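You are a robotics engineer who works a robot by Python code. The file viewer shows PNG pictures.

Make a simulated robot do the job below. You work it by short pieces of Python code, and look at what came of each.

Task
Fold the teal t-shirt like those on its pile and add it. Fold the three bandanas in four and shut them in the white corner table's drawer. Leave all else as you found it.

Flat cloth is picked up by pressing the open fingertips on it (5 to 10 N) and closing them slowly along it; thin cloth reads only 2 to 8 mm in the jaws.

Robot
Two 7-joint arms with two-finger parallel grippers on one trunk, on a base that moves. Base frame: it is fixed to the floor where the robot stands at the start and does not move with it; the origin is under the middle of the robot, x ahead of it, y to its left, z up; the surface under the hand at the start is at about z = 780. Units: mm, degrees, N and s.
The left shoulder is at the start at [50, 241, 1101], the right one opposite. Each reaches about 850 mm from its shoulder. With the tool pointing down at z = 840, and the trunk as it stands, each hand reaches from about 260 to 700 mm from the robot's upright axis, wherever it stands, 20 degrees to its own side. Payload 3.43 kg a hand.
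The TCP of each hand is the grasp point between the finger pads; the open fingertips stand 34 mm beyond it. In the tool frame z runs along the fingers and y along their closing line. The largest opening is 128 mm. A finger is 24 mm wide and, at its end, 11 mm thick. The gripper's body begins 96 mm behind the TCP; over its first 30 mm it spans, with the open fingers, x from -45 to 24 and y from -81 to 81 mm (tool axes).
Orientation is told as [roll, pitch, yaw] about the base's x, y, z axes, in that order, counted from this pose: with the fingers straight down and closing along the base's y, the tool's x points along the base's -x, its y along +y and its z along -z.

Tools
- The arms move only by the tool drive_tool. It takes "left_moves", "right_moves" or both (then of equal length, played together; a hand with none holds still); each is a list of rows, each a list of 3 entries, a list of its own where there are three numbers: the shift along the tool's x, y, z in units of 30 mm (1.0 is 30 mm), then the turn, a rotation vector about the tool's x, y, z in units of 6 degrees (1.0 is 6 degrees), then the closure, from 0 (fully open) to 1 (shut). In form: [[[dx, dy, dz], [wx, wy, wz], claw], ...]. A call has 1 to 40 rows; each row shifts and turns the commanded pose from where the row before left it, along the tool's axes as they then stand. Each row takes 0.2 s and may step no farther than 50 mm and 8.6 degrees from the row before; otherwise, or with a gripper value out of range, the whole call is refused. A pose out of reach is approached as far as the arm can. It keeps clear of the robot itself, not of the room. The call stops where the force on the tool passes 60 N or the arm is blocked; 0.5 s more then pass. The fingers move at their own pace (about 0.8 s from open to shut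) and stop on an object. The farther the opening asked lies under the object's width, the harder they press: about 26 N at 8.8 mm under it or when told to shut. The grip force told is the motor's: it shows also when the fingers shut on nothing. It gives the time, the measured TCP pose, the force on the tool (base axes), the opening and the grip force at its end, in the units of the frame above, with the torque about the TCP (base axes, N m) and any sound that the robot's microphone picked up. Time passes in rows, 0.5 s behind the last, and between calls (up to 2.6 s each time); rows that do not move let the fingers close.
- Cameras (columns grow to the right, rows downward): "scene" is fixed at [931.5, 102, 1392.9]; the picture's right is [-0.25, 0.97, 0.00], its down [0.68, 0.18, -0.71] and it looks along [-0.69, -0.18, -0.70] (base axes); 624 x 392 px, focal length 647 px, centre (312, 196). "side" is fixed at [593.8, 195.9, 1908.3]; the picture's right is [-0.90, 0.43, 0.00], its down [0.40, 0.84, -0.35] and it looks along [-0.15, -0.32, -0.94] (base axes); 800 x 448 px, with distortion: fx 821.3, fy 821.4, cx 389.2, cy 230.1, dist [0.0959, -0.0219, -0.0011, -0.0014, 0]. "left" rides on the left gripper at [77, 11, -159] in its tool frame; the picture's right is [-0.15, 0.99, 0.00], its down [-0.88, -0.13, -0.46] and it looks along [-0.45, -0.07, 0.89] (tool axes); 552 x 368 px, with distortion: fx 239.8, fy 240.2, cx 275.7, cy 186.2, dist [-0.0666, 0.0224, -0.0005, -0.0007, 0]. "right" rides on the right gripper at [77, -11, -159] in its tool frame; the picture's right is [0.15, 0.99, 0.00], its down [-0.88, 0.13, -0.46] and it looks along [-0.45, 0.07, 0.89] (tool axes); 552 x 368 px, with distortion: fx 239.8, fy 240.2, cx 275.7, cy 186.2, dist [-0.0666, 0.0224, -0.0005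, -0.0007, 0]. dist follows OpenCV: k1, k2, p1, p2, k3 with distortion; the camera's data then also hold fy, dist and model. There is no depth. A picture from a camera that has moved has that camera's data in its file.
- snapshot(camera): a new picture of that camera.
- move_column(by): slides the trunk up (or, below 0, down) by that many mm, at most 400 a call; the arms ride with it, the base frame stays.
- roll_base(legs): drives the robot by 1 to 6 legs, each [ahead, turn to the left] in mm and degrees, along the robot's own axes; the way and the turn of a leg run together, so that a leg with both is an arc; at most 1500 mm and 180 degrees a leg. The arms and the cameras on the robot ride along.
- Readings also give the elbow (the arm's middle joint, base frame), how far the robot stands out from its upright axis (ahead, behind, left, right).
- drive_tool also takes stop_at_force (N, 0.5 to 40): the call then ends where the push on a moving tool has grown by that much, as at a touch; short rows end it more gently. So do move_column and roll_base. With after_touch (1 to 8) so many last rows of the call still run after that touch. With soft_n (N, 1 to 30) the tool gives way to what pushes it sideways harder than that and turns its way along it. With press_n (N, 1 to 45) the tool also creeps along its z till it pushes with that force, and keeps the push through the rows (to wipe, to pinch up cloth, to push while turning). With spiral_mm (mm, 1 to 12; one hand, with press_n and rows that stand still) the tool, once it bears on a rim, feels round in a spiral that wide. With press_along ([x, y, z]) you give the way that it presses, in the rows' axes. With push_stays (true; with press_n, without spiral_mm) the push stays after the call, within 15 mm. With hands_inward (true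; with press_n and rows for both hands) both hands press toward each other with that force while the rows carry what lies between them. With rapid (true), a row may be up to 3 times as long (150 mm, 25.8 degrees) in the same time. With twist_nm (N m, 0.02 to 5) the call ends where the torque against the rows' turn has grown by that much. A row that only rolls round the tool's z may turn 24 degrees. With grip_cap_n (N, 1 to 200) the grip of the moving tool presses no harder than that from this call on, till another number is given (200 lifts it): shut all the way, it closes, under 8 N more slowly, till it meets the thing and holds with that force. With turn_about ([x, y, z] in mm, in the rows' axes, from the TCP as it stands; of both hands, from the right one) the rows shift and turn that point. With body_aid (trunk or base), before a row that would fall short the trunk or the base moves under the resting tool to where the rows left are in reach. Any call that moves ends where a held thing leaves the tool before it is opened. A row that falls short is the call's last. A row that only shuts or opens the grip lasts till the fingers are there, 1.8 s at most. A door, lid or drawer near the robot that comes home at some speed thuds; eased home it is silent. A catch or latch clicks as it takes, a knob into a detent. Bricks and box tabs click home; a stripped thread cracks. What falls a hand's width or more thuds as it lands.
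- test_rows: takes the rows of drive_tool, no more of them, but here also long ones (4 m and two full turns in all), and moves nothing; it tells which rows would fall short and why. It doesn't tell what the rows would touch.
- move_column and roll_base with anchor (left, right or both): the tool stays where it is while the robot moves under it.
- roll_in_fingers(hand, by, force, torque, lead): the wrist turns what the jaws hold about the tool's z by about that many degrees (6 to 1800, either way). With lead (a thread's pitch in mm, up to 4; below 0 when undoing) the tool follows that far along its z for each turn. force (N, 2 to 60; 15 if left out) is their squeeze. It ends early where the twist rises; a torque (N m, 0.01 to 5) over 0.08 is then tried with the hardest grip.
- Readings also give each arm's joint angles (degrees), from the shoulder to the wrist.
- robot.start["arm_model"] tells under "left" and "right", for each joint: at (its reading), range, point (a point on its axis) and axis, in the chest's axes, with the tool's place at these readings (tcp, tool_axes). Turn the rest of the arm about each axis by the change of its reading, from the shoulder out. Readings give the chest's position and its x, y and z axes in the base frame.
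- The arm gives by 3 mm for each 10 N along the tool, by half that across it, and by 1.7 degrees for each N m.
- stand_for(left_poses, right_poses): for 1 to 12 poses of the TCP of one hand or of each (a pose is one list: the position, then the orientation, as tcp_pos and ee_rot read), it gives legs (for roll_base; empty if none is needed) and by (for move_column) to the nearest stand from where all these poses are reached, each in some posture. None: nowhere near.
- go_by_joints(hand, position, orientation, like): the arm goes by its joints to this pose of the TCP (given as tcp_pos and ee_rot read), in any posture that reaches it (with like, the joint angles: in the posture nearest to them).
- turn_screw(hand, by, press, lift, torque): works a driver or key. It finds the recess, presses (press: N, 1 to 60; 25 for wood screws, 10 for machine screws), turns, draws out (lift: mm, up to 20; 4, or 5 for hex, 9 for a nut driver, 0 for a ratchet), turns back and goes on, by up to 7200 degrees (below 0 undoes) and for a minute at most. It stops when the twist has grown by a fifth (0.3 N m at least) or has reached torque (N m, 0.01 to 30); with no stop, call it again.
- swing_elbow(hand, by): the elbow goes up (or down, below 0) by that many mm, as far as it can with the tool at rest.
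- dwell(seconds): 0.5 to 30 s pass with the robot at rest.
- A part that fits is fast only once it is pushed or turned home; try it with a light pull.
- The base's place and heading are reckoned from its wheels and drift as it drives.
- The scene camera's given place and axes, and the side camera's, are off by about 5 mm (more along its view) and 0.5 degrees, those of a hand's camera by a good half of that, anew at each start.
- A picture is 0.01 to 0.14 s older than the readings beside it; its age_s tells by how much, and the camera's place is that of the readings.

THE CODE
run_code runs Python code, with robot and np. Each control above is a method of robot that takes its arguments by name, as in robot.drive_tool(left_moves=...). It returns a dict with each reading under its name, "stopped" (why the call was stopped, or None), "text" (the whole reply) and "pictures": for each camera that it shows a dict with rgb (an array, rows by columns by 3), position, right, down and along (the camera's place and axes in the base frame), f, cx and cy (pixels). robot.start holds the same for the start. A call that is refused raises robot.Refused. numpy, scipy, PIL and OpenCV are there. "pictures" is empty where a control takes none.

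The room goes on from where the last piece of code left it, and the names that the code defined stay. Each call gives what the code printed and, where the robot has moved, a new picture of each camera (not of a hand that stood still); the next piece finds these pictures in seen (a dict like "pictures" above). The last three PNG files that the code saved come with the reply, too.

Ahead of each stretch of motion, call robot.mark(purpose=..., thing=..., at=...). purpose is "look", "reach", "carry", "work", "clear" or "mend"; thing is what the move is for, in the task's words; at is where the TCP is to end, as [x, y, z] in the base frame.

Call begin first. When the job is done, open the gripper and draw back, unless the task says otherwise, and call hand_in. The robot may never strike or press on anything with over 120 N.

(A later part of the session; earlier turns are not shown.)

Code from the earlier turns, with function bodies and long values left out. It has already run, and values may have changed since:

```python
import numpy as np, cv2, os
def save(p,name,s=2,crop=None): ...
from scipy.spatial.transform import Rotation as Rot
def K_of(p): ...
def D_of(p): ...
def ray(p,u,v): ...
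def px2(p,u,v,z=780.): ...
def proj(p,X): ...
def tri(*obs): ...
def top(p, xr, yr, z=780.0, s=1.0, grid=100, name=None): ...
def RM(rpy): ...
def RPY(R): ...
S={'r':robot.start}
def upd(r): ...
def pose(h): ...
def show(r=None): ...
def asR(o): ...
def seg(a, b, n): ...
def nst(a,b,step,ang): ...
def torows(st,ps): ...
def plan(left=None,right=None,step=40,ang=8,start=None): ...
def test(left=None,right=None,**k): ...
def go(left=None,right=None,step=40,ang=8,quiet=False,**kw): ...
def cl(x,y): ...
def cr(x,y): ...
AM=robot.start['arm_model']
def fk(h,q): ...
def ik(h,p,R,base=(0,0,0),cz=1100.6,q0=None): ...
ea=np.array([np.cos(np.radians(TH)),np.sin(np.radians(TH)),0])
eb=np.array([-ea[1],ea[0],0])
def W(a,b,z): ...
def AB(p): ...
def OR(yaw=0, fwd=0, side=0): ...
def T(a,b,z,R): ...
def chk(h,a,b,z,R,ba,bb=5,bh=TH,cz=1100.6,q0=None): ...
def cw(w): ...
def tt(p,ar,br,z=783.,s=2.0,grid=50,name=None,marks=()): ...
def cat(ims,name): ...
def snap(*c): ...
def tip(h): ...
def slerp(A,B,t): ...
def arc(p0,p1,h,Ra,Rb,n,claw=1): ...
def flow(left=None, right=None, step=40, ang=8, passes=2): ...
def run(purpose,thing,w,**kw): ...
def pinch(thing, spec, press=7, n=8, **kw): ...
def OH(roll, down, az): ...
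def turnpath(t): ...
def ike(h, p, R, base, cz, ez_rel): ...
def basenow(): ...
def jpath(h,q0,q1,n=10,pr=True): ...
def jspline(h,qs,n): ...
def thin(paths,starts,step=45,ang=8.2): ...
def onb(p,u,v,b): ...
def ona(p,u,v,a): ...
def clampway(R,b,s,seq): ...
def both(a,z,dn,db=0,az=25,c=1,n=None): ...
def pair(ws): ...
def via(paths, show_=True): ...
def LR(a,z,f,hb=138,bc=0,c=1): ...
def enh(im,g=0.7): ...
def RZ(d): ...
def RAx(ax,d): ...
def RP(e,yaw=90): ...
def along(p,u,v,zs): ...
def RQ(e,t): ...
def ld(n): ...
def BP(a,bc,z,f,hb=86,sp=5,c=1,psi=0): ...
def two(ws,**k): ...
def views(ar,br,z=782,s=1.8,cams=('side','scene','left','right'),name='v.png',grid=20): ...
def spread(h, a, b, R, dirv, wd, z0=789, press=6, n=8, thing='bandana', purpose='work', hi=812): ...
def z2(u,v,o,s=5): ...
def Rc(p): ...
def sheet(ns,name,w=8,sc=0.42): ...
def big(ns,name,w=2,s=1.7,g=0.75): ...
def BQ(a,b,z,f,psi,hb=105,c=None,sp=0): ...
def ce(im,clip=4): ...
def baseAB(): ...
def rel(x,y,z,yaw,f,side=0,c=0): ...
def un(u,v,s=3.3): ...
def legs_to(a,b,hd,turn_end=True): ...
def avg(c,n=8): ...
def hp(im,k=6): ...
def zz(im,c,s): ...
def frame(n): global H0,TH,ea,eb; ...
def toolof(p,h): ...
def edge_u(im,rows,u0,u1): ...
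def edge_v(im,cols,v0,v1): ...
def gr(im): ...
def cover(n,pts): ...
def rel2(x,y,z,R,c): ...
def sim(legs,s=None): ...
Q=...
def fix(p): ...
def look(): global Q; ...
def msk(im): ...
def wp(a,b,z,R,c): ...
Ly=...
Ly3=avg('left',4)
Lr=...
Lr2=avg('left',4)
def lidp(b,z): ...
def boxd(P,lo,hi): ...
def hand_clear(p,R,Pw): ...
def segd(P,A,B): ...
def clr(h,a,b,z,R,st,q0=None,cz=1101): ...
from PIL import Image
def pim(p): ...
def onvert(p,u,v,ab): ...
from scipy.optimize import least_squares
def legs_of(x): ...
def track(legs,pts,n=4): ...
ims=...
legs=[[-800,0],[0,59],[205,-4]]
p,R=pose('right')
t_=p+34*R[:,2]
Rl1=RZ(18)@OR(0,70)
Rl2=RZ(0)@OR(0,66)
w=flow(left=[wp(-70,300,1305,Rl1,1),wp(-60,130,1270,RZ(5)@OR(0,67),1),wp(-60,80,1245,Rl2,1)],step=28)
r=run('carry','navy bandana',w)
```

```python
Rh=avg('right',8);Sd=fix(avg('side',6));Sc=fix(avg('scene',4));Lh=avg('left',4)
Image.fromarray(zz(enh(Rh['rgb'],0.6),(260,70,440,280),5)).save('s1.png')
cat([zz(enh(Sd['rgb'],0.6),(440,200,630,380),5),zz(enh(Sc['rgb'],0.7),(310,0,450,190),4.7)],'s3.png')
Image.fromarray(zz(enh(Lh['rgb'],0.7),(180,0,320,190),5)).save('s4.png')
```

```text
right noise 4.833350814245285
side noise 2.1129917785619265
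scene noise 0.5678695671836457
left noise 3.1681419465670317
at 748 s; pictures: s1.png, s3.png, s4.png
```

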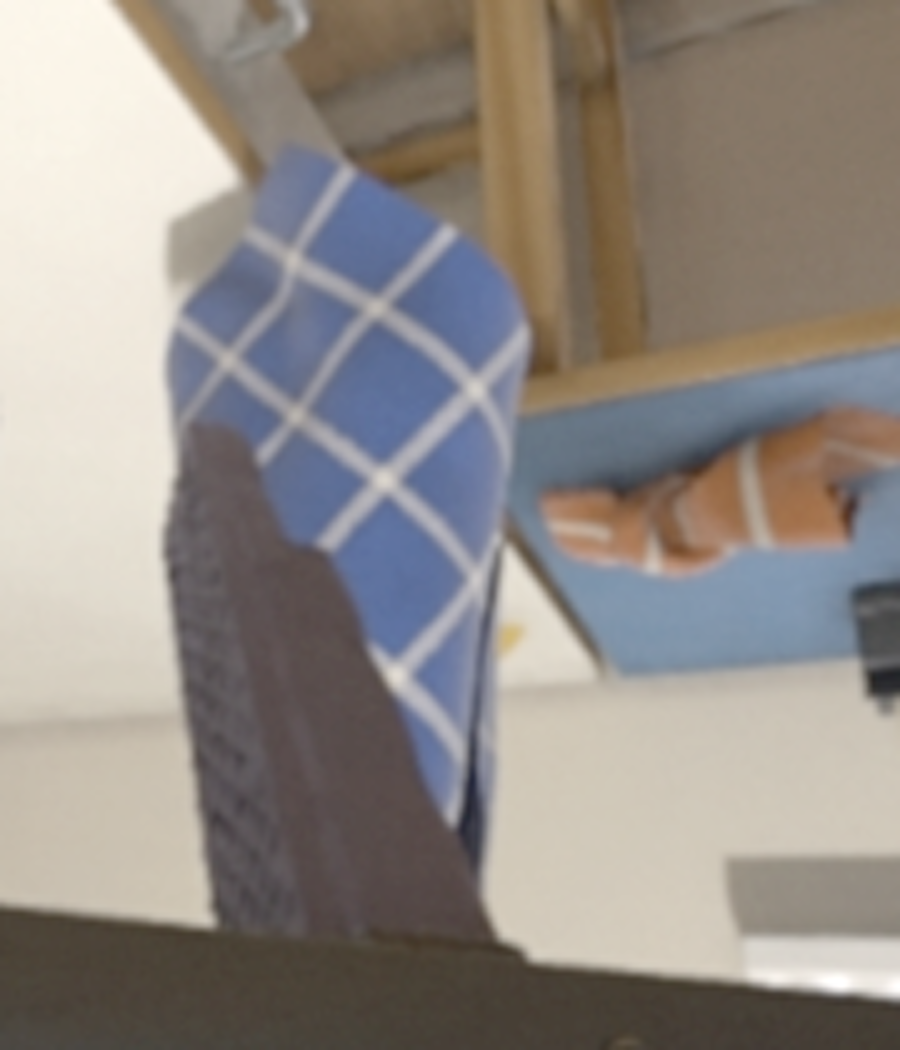

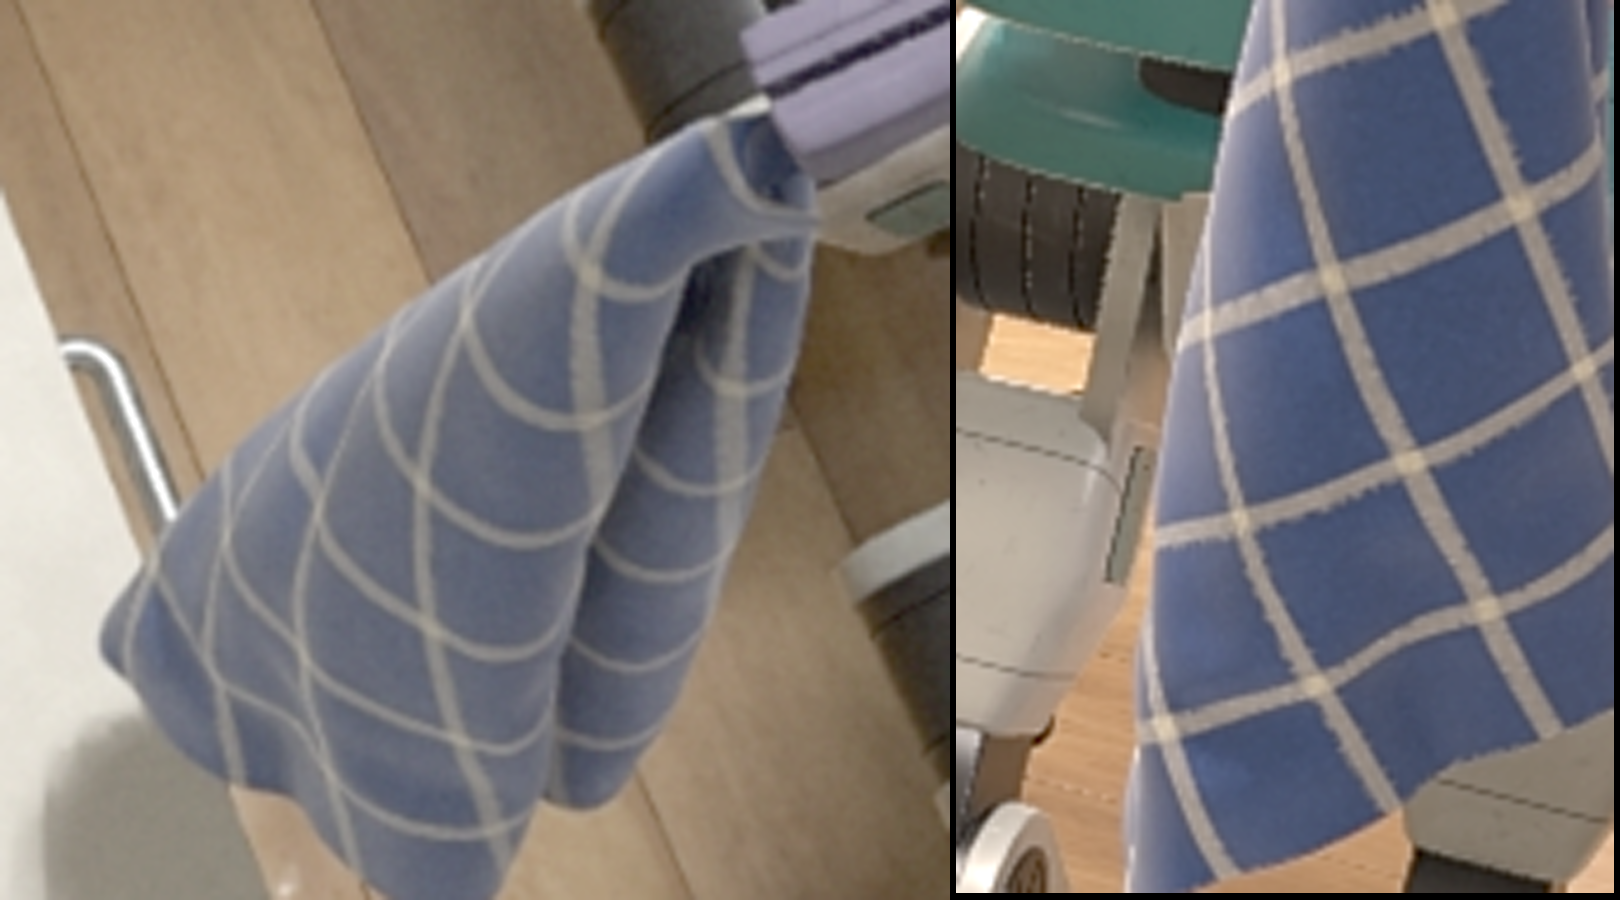

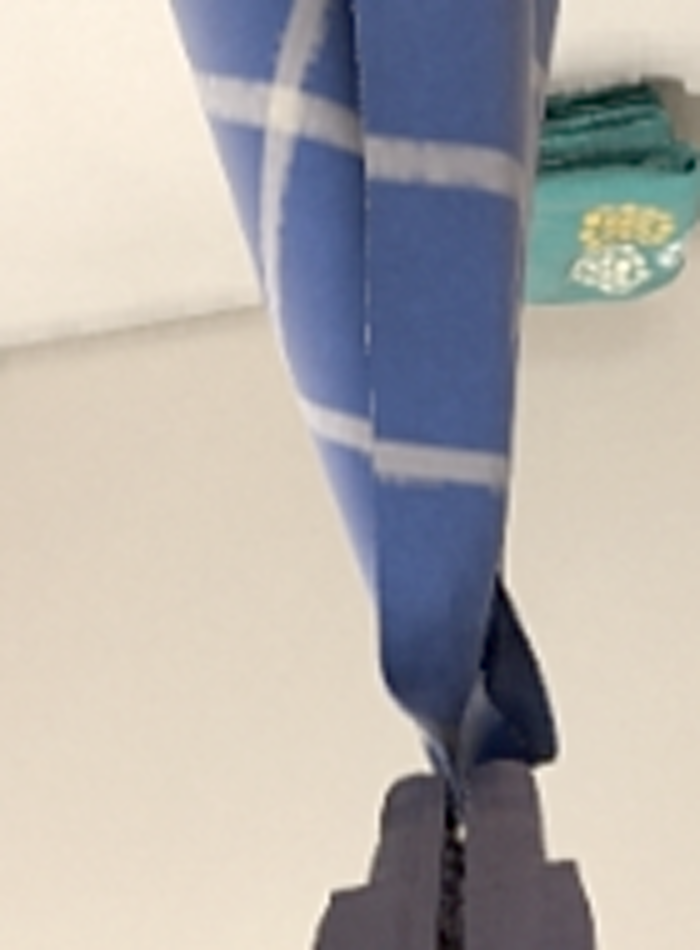

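```python
print(along(Rh,260+500/5,70+540/5,[900,920,940]),along(Rh,260+490/5,70+750/5,[980,1000,1020]))
print(AB(Rh['position']).round())
# lobe end in the side camera
print(along(Sd,440+585/5,200+808/5,[900,920,940]))
# lowest corner
X,e=tri((Rh,260+288/5,70+145/5),(Sc,310+(1128-956)/4.7,180/1.0));print(AB(X).round(),e)
X,e=tri((Rh,260+288/5,70+145/5),(Sc,324,179));print(AB(X).round(),e)
bs,cz=basenow();q=np.array(S['r']['right_joint angles'])
for P_ in[(-150,20,935,50,90),(-95,90,935,50,90),(-120,0,935,60,90),(-60,90,935,60,90)]:
    R=RZ(P_[3])@OR(0,P_[4]);q2,e,pts=ik('right',T(*P_[:3],R),R,bs,cz,q);print(P_,round(e),q2.round(),pts[3].round(),pts[5].round())
    print(robot.test_rows(**plan(None,[wp(*P_[:3],R,cw(40))],48,8.4))['text'])
```

```text
[[-80.0, 180.0, 900.0], [-91.0, 136.0, 920.0], [-103.0, 92.0, 940.0]] [[-59.0, 233.0, 980.0], [-80.0, 156.0, 1000.0], [-101.0, 79.0, 1020.0]]
[-209. -311. 1121.]
[[-69.0, 139.0, 900.0], [-64.0, 141.0, 920.0], [-59.0, 144.0, 940.0]]
[-53.  28. 798.] [np.float64(9.604418305101502), np.float64(9.604418305101461)]
[-50.   8. 804.] [np.float64(3.003085806606313), np.float64(3.003085806606339)]
(-150, 20, 935, 50, 90) 0 [ 16.  36. -66. 140. -28. -35.  53.] [ 129. -408. -250.] [ 194. -128. -164.]
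right hand would fall short: row 2, 3, 4, 5, 6 (row 2: joint 4 at its end (1 is at the shoulder); short by 17.0 mm and 4.0 degrees; another posture of the arm reaches the last pose; with body_aid the robot looks for a place from which the rows are in reach)
(-95, 90, 935, 50, 90) 0 [ 23.  20. -64. 125. -19. -35.  45.] [ 173. -328. -272.] [ 249.  -58. -164.]
every row is in reach
(-120, 0, 935, 60, 90) 0 [ 13.  40. -48. 134.  28. -17.  10.] [ 120. -429. -238.] [ 263. -175. -164.]
right hand would fall short: row 3 (row 3: joint 4 at its end (1 is at the shoulder); short by 11.0 mm and 3.0 degrees; another posture of the arm reaches the last pose; with body_aid the robot looks for a place from which the rows are in reach)
(-60, 90, 935, 60, 90) 0 [ 27.  22. -56. 117.  21. -22.  15.] [ 195. -341. -256.] [ 323.  -85. -164.]
every row is in reach
at 749 s; pictures: scene, side
```

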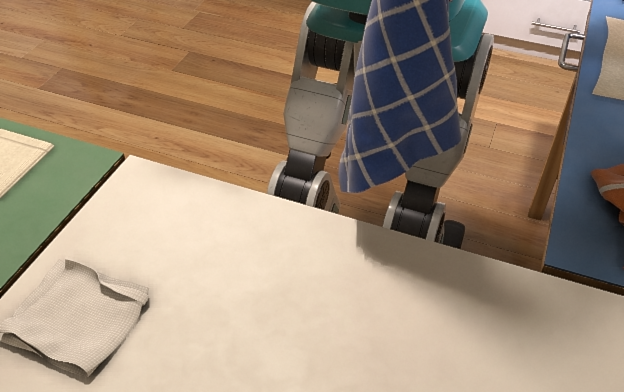

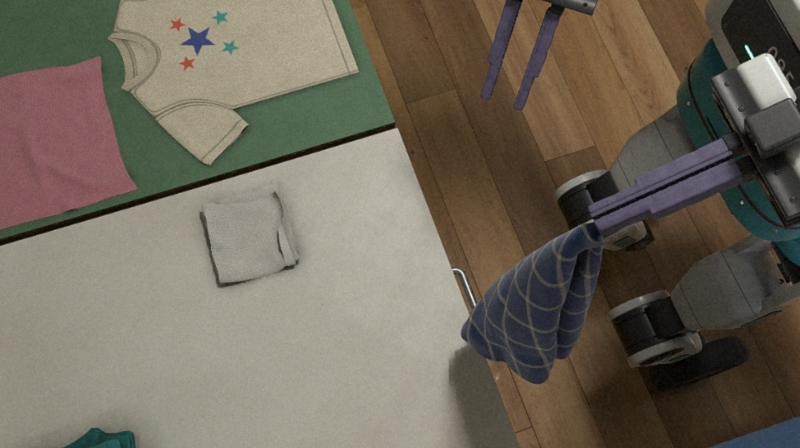

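```python
Rg2=RZ(60)@OR(0,88);Rl3=RZ(15)@OR(0,67)
pr,Rr_=pose('right');pl,Rl_=pose('left');tl=tip('left');te=np.array([0,70,1245.])
wr=[wp(-85,-95,985,slerp(Rr_,Rg2,0.4),cw(32)),wp(-85,-30,945,slerp(Rr_,Rg2,0.8),cw(34)),wp(-88,12,935,Rg2,cw(36))]
wl=[wp(*(tl+(te-tl)*t),slerp(Rl_,Rl3,t),1) for t in(0.4,0.82,1)]
w=flow(left=wl,right=wr,step=22,ang=5)
r=run('reach','navy bandana',w)
look();Image.fromarray(zz(enh(Q['right']['rgb'],0.6),(140,0,420,260),4)).save('s2.png')
```

```text
NOT RUN left hand would fall short: row 6, 7, 8, 9, 10 (row 6: joint 2 at its end (1 is at the shoulder); short by 3.0 mm and 1.0 degrees; another posture of the arm reaches the last pose; with body_aid the robot looks for a place from which the rows are in reach)
at 749 s; pictures: scene, side, s2.png
```

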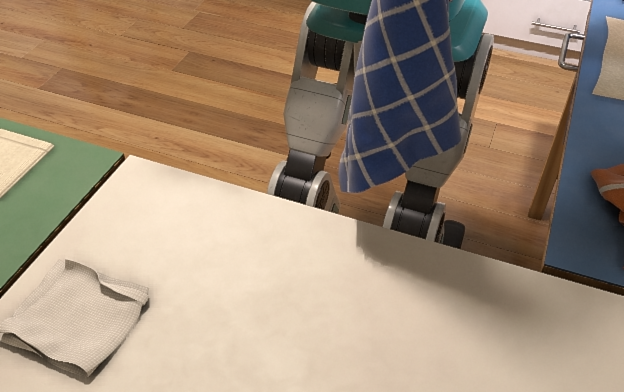

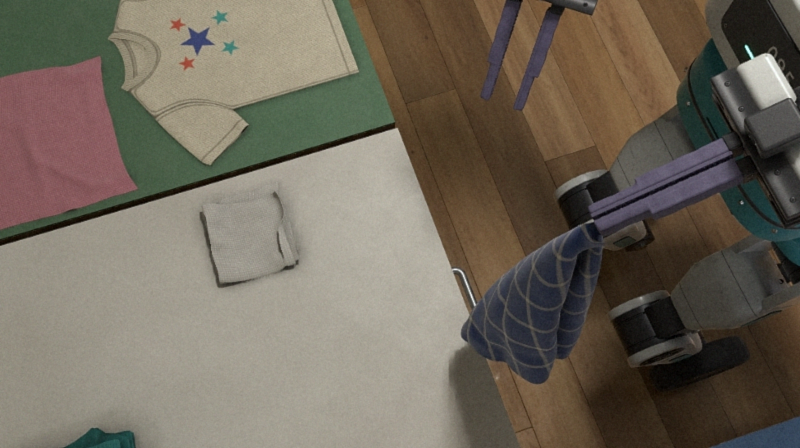

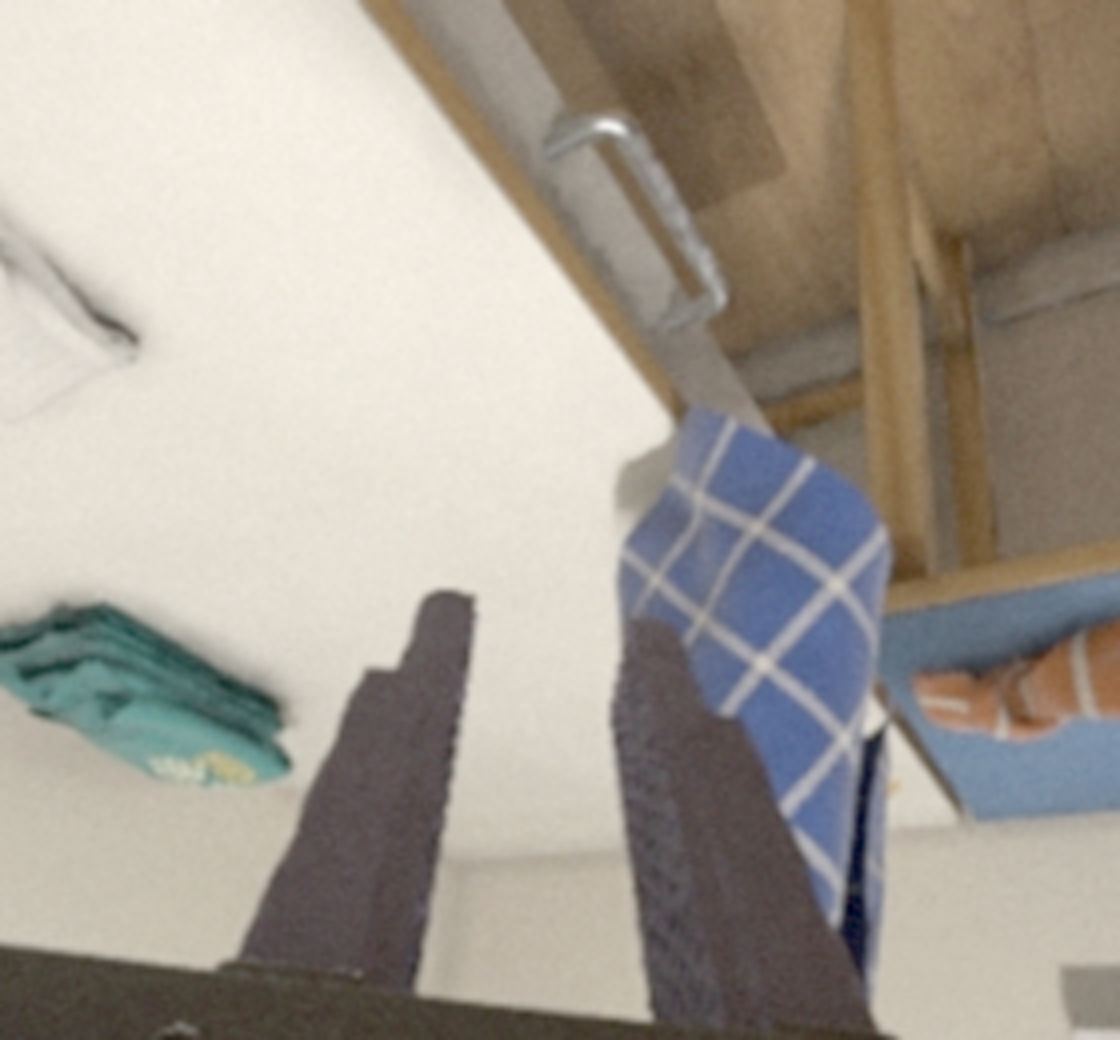

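```python
def nullpath(h,dz,n=10):
    bs,cz=basenow();p,R=pose(h);q=np.array(S['r'][h+'_joint angles'],float)
    B=RZ(bs[2]);pc=B.T@(p-[bs[0],bs[1],cz]);Rc_=B.T@R;lo,hi=np.array(AM[h]['range']).T
    z0=fk(h,q)[2][3][2]
    for k in range(n+1):
        def f(x):
            a,A,pts=fk(h,x);return np.r_[a-pc,Rot.from_matrix(A.T@Rc_).as_rotvec()*300,(pts[3][2]-z0-dz*k/n)*0.3,(x-q)*0.01]
        q=least_squares(f,np.clip(q,lo+1,hi-1),bounds=(lo,hi)).x;print(q.round(),fk(h,q)[2][3].round())
nullpath('left',-330)
```

```text
[ -9. 142.  64. 125.  91. -70.  84.] [ 98. 417. 251.]
[-26. 138.  83. 125.  84. -84.  84.] [160. 433. 218.]
[-42. 139. 100. 125.  78. -96.  82.] [211. 431. 185.]
[ -55.  142.  115.  125.   72. -107.   79.] [255. 418. 152.]
[ -65.  146.  125.  125.   66. -115.   75.] [286. 400. 124.]
[ -66.  146.  126.  125.   65. -115.   74.] [288. 402. 119.]
[ -66.  146.  126.  125.   65. -115.   74.] [288. 402. 119.]
[ -66.  146.  126.  125.   66. -115.   74.] [287. 403. 119.]
[ -66.  146.  126.  126.   66. -115.   74.] [287. 403. 118.]
[ -66.  145.  126.  126.   66. -115.   74.] [286. 404. 118.]
[ -66.  145.  126.  126.   66. -114.   74.] [285. 406. 118.]
at 749 s; pictures: none, as the robot has not moved
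```

```python
pr,Rr_=pose('right');pl,Rl_=pose('left');tl=tip('left')
bs,cz=basenow();q=np.array(S['r']['left_joint angles'])
for te,az,tl_ in[((10,90,1245),0,67),((10,100,1240),5,70),((20,110,1235),8,75),((0,120,1235),10,72),((20,100,1235),10,80)]:
    R=RZ(az)@OR(0,tl_);q2,e,pts=ik('left',T(*te,R),R,bs,cz,q)
    print(te,az,tl_,q2.round(),pts[3].round(),robot.test_rows(**plan([wp(*te,R,1)],None,20,4))['text'][:90])
```

```text
(10, 90, 1245) 0 67 [-16. 144.  59. 117.  82. -64.  81.] [133. 411. 247.] every row is in reach
(10, 100, 1240) 5 70 [-18. 145.  60. 120.  76. -69.  89.] [140. 405. 248.] every row is in reach
(20, 110, 1235) 8 75 [-22. 145.  61. 123.  67. -74.  96.] [157. 405. 241.] every row is in reach
(0, 120, 1235) 10 72 [-17. 145.  60. 123.  74. -75.  95.] [138. 405. 249.] every row is in reach
(20, 100, 1235) 10 80 [-35. 145.  73. 125.  56. -87.  99.] [206. 403. 214.] every row is in reach
at 749 s; pictures: scene, side
```

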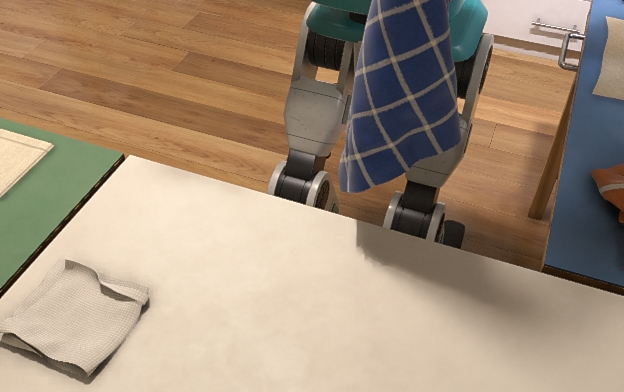

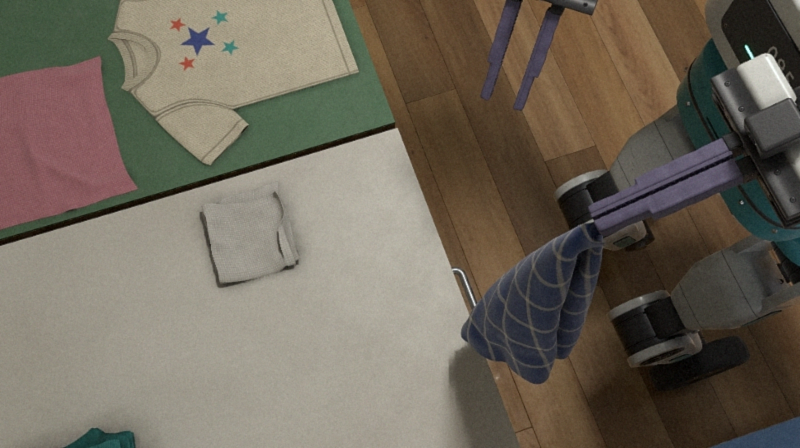

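```python
Rg2=RZ(50)@OR(0,88);Rl3=RZ(5)@OR(0,68);te=np.array([0,115,1238.])
wr=[wp(-90,-70,985,slerp(Rr_,Rg2,0.4),cw(32)),wp(-95,25,945,slerp(Rr_,Rg2,0.8),cw(34)),wp(-95,75,930,Rg2,cw(36))]
wl=[wp(*(tl+(te-tl)*t),slerp(Rl_,Rl3,t),1) for t in(0.42,0.86,1)]
w=flow(left=wl,right=wr,step=22,ang=5)
r=run('reach','navy bandana',w)
look();Image.fromarray(zz(enh(Q['right']['rgb'],0.6),(140,0,420,260),4)).save('s1.png')
```

```text
t 752.1 stopped: None base [-136.4, -36.5, -9.2] chest [-138.3, -36.6, 1100.9]
  left [370.5, 54.6, 1251.5] [0.6, -67.7, -5.2] F [-0.7, -1.3, 0.1] w 1.9 gf 25.4 q [-17.0, 141.3, 60.9, 120.6, 79.5, -70.1, 84.7] el [61.0, 358.0, 1340.0]
  right [274.7, 6.3, 930.8] [-1.1, -88.3, 41.7] F [-1.4, -0.2, 2.6] w 35.8 gf 0.1 q [54.3, 28.4, -93.4, 127.1, -32.6, -49.2, 84.6] el [77.0, -447.0, 935.0]
  > left joints allow a turn about the tool's z of: [250.0, -90.0]
  > right joints allow a turn about the tool's z of: [170.0, -320.0]
  > stops so far: 1
tips [   0.5  115.  1238.6] [-95.7  75.3 929.8]
at 752 s; pictures: scene, right, left, side, s1.png
```

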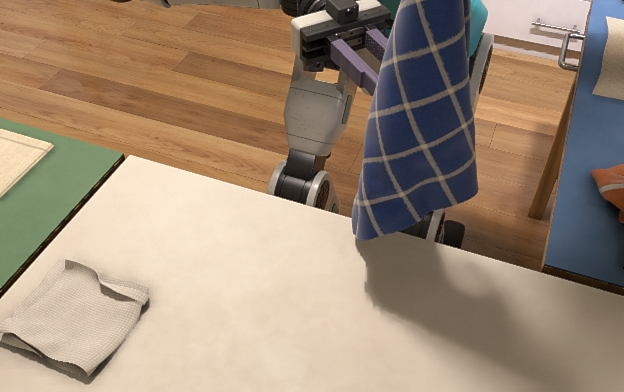

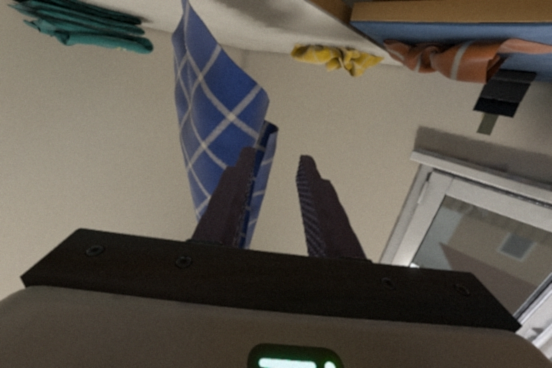

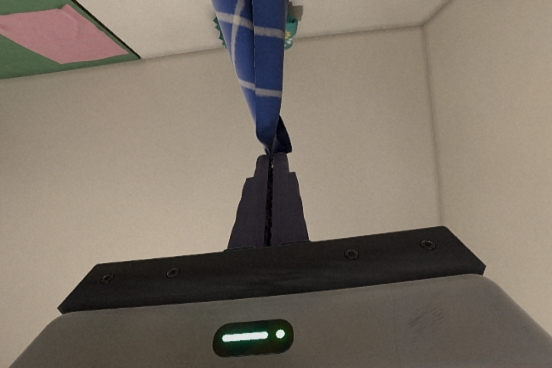

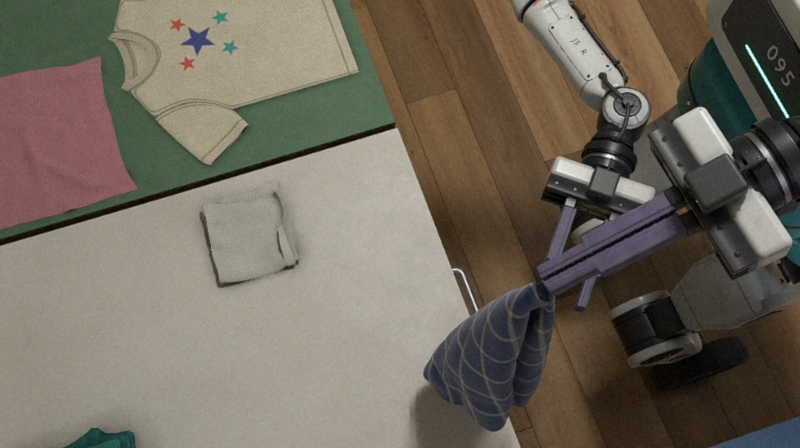

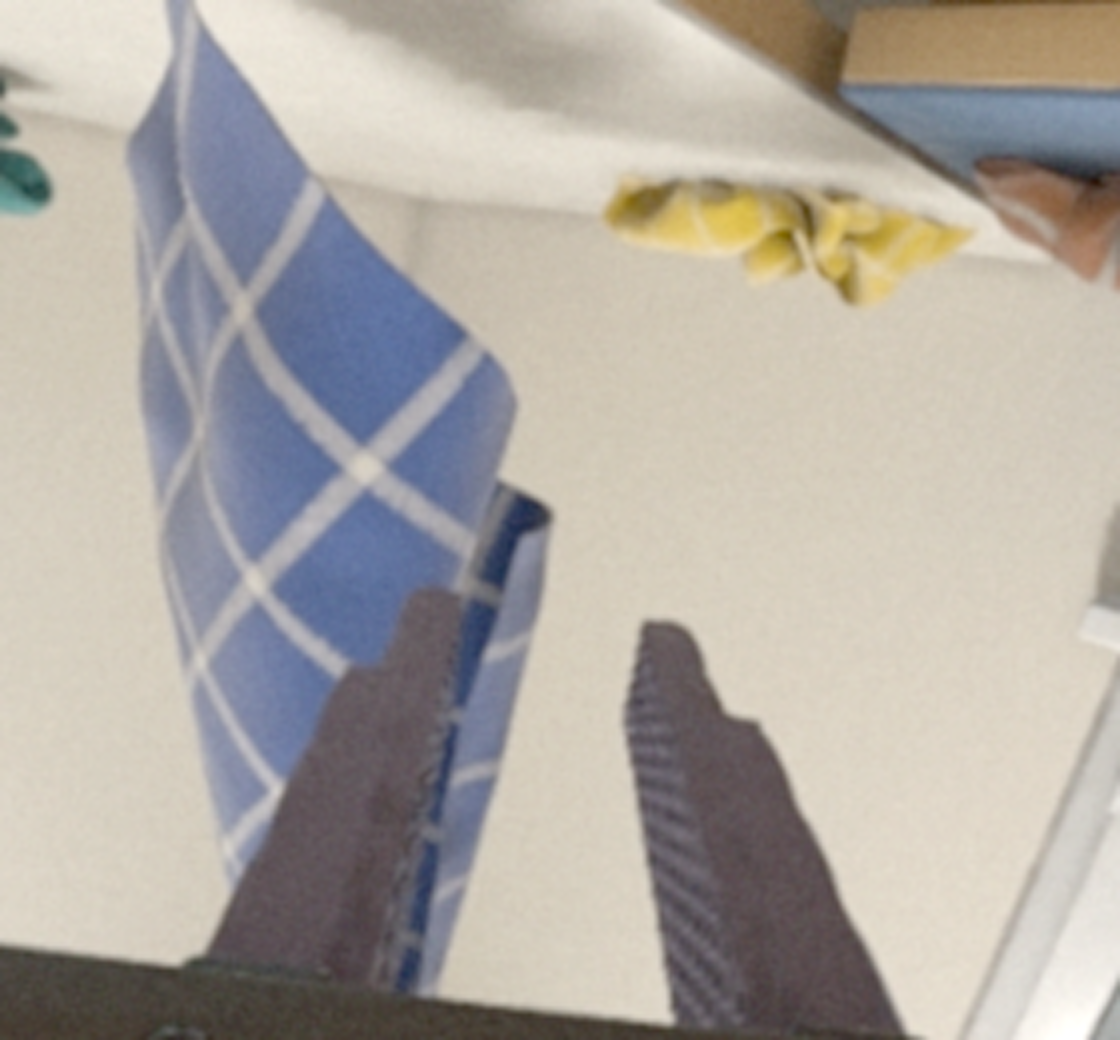

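```python
def series(c,n):
    out=[]
    for i in range(n):
        r=robot.snapshot(camera=c);out.append((r.get('time'),r['pictures'][c]))
    return out
def bluex(im,row):
    x=im[row-2:row+3].astype(float).mean(0);m=(x[:,2]>x[:,0]+14);i=np.where(m)[0];return (i.min(),i.max()) if len(i) else None
ss=series('right',24)
print([(t,bluex(p['rgb'],100)) for t,p in ss])
```

```text
[(None, (np.int64(176), np.int64(269))), (None, (np.int64(176), np.int64(269))), (None, (np.int64(177), np.int64(269))), (None, (np.int64(176), np.int64(269))), (None, (np.int64(177), np.int64(269))), (None, (np.int64(177), np.int64(269))), (None, (np.int64(177), np.int64(269))), (None, (np.int64(176), np.int64(269))), (None, (np.int64(176), np.int64(269))), (None, (np.int64(176), np.int64(269))), (None, (np.int64(176), np.int64(269))), (None, (np.int64(177), np.int64(269))), (None, (np.int64(176), np.int64(269))), (None, (np.int64(176), np.int64(269))), (None, (np.int64(176), np.int64(269))), (None, (np.int64(176), np.int64(269))), (None, (np.int64(176), np.int64(269))), (None, (np.int64(176), np.int64(269))), (None, (np.int64(176), np.int64(268))), (None, (np.int64(177), np.int64(269))), (None, (np.int64(177), np.int64(269))), (None, (np.int64(177), np.int64(269))), (None, (np.int64(177), np.int64(269))), (None, (np.int64(176), np.int64(269)))]
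at 754 s; pictures: none, as the robot has not moved
```

```python
upd(robot.dwell(seconds=0.6))
Rh2=avg('right',8);print(bluex(Rh2['rgb'],100));Sd=fix(avg('side',6));Sc=fix(avg('scene',2))
cat([zz(enh(Rh2['rgb'],0.6),(225,85,325,215),8),zz(enh(Sd['rgb'],0.6),(470,270,600,440),6)],'s2.png')
```

```text
right noise 5.3044817500595185
(np.int64(177), np.int64(271))
side noise 2.1004320464096904
scene noise 0.3496287938252224
at 754 s; pictures: scene, side, s2.png
```

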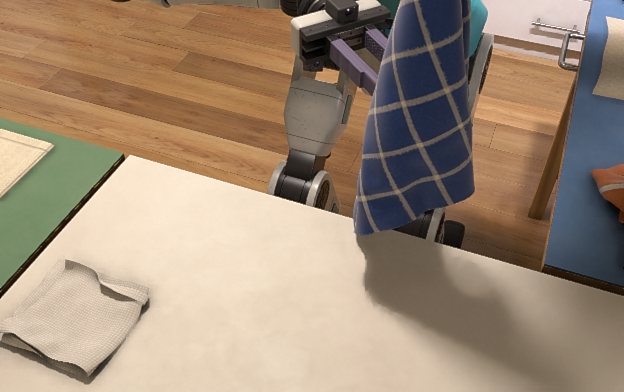

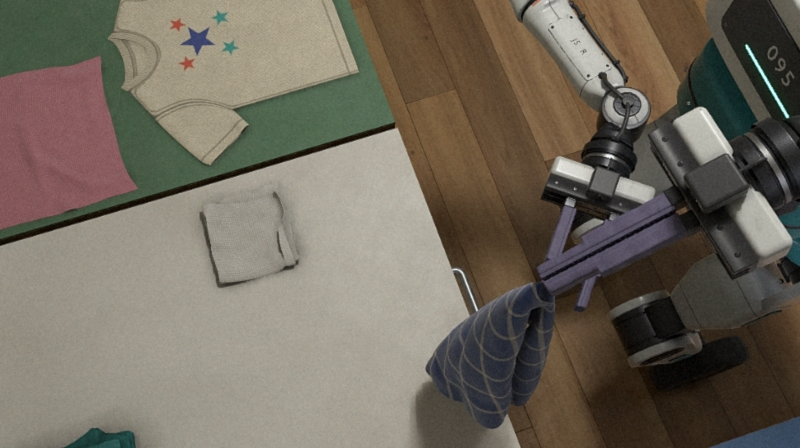

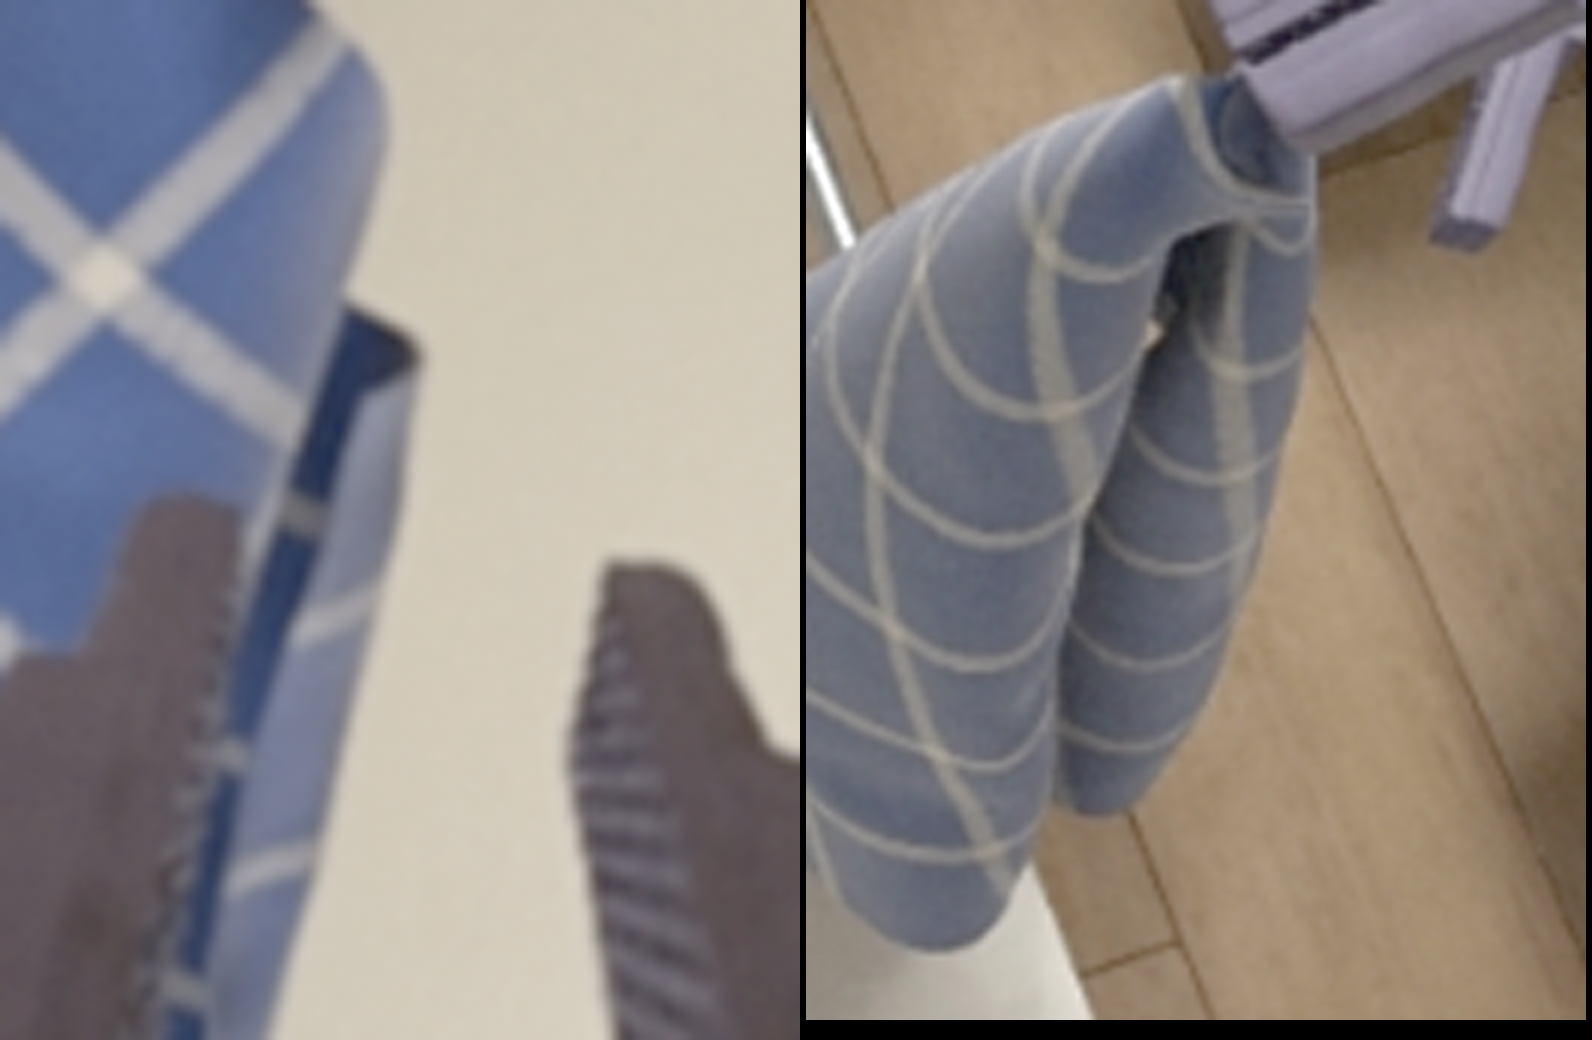

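```python
X,e=tri((Rh2,273.5,125.5),(Sd,519,405.8));print(AB(X).round(),e)
X,e=tri((Rh2,277.3,129.4),(Sd,527,396));print(AB(X).round(),e)
def rayAB(p,u,v):
    o,d=ray(p,u,v);return AB(o),np.array([d@ea,d@eb,d[2]])
A0=tip('left')
for D in(250,270,290,310):
    P=[]
    for uv in[(270.6,134.8),(261.5,165),(253.5,196.3)]:
        o,d=rayAB(Rh2,*uv);P.append(o+d*D/np.hypot(d[0],d[1]))
    print(D,np.round(P).tolist(),np.round(np.diff(np.array(P)[:,2])),round(np.linalg.norm(P[0]-A0)))
# cell size from the scene and right cameras (bottom part)
print(o)
```

```text
[ -2. 178. 924.] [np.float64(2.6771986270595316), np.float64(2.677198627059477)]
[-15. 171. 925.] [np.float64(2.858373849970717), np.float64(2.858373849970841)]
250 [[-56.0, 112.0, 918.0], [-52.0, 109.0, 952.0], [-49.0, 106.0, 993.0]] [35. 40.] 326
270 [[-43.0, 128.0, 922.0], [-39.0, 124.0, 960.0], [-35.0, 121.0, 1003.0]] [38. 43.] 320
290 [[-31.0, 143.0, 927.0], [-26.0, 140.0, 967.0], [-22.0, 136.0, 1014.0]] [40. 47.] 314
310 [[-18.0, 159.0, 932.0], [-13.0, 155.0, 975.0], [-9.0, 151.0, 1025.0]] [43. 50.] 311
[-213.3  -82.   859. ]
at 754 s; pictures: none, as the robot has not moved
```

```python
Rg3=RZ(31)@OR(0,90)
w=flow(right=[wp(-75,128,937,RZ(38)@OR(0,89),cw(32)),wp(-54,144,940,Rg3,cw(30)),wp(-45,141,940,Rg3,cw(30))],step=12,ang=3,passes=1)
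r=run('reach','navy bandana',w)
Rh3=avg('right',8);Sd=fix(avg('side',4))
cat([zz(enh(Rh3['rgb'],0.6),(215,75,335,215),7),zz(enh(Sd['rgb'],0.6),(470,270,600,440),6)],'s1.png')
```

```text
t 756.9 stopped: None base [-136.4, -36.5, -9.2] chest [-138.3, -36.5, 1099.3]
  left [370.3, 54.4, 1251.6] [0.6, -67.7, -5.2] F [-1.4, -0.6, -0.5] w 1.9 gf 26.2 q [-16.9, 141.4, 61.0, 120.3, 79.8, -70.2, 84.4] el [60.0, 358.0, 1339.0]
  right [330.0, 72.5, 940.1] [-20.5, -89.7, 42.3] F [-2.8, 1.9, 0.9] w 29.8 gf 0.0 q [50.7, 2.3, -90.0, 107.9, -34.7, -71.5, 79.5] el [111.0, -313.0, 903.0]
  > right joints allow a turn about the tool's z of: [110.0, -170.0]
  > stops so far: 1
tips [   0.3  114.8 1238.7] [-44.6 141.1 939.9]
right noise 4.063833988274844
side noise 1.9289360767894244
at 757 s; pictures: scene, right, side, s1.png
```

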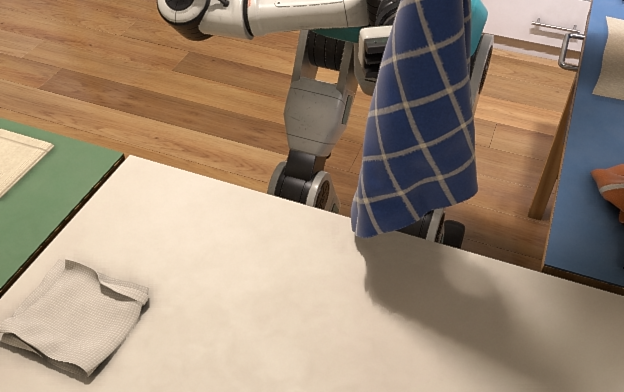

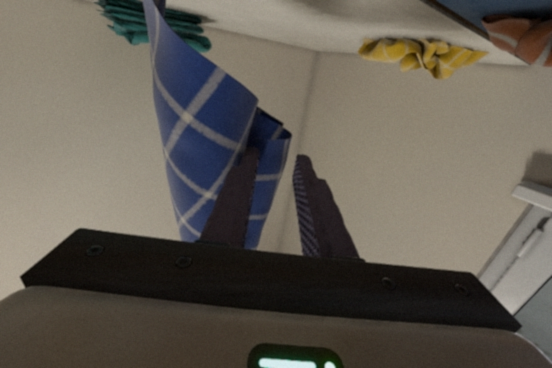

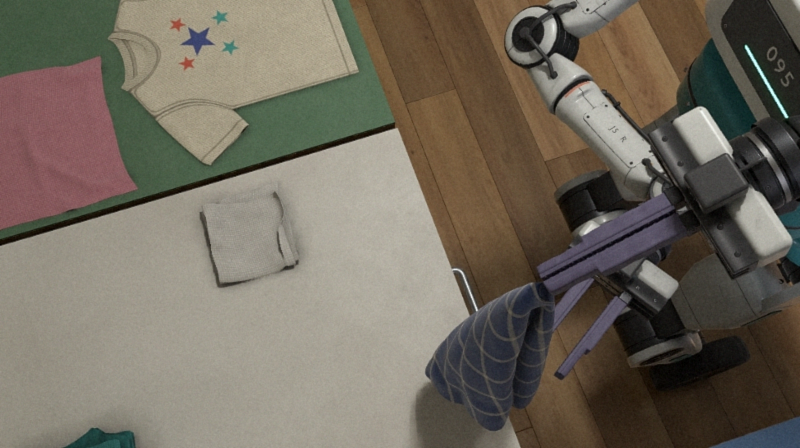

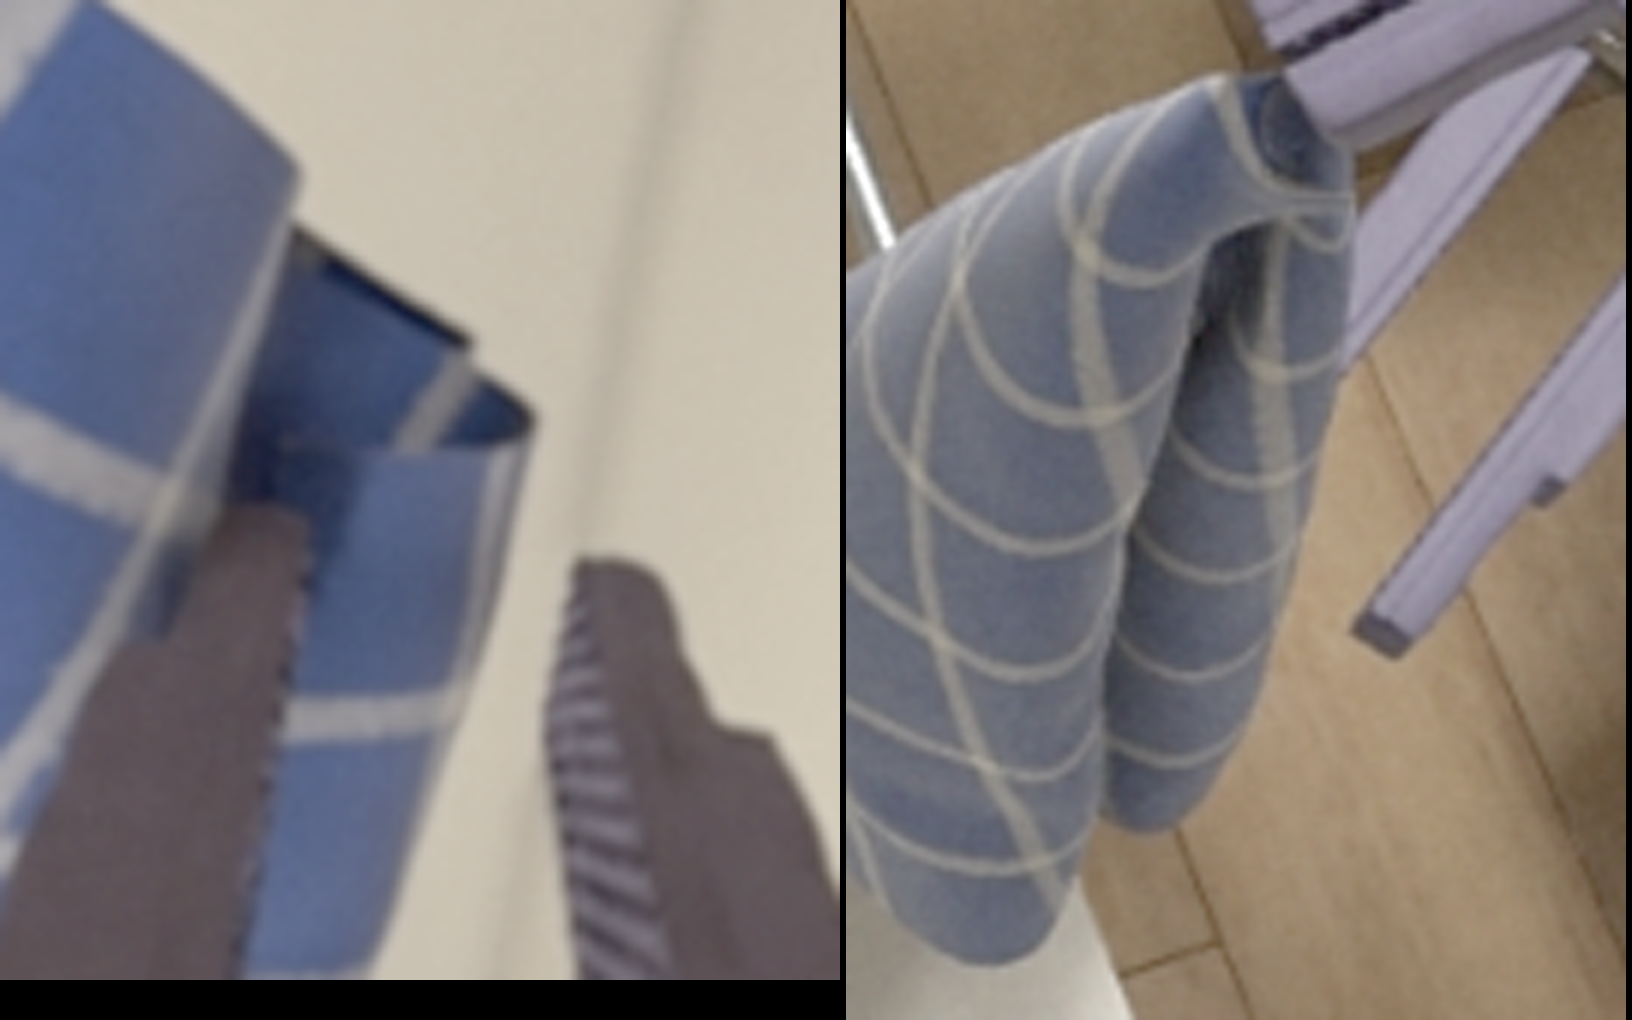

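```python
def z2(c,s,x,y): return c[0]+(x+.5)/s-.5,c[1]+(y+.5)/s-.5
f2=lambda x,y:z2((225,85),8,x,y);f3=lambda x,y:z2((215,75),7,x,y)
for k,(p_,q_) in {'corner':((365,398),(280,440)),'stripe1 end':((418,365),(505,450)),'cross11':((378,605),(460,700)),'stripe2 end':((345,300),(470,350))}.items():
    X,e=tri((Rh2,*f2(*p_)),(Rh3,*f3(*q_)));print(k,AB(X).round(),np.round(e,1))
print(AB(Rh3['position']))
for k,q_ in {'body sil':(235,420),'corner':(280,440),'fingertip pad':(308,515),'lobe sil':(535,415)}.items():
    o,d=rayAB(Rh3,*f3(*q_));print(k,round(np.degrees(np.arctan2(d[1],d[0])),1),[(o+d*D/np.hypot(d[0],d[1])).round().tolist() for D in(190,210,230)])
Image.fromarray(zz(hp(enh(Rh3['rgb'],0.5),2),(230,95,300,175),14)).save('s3.png')
```

```text
corner [-55. 112. 915.] [2.3 2.3]
stripe1 end [-24. 164. 925.] [0. 0.]
cross11 [-20. 167. 966.] [1.5 1.5]
stripe2 end [  1. 173. 919.] [1.3 1.3]
[-204.8   31.   864.1]
body sil 26.8 [[-35.0, 117.0, 917.0], [-17.0, 126.0, 922.0], [0.0, 135.0, 928.0]]
corner 28.5 [[-38.0, 122.0, 918.0], [-20.0, 131.0, 924.0], [-3.0, 141.0, 930.0]]
fingertip pad 29.7 [[-40.0, 125.0, 927.0], [-22.0, 135.0, 933.0], [-5.0, 145.0, 940.0]]
lobe sil 37.1 [[-53.0, 145.0, 911.0], [-37.0, 158.0, 916.0], [-21.0, 170.0, 921.0]]
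at 757 s; pictures: s3.png
```

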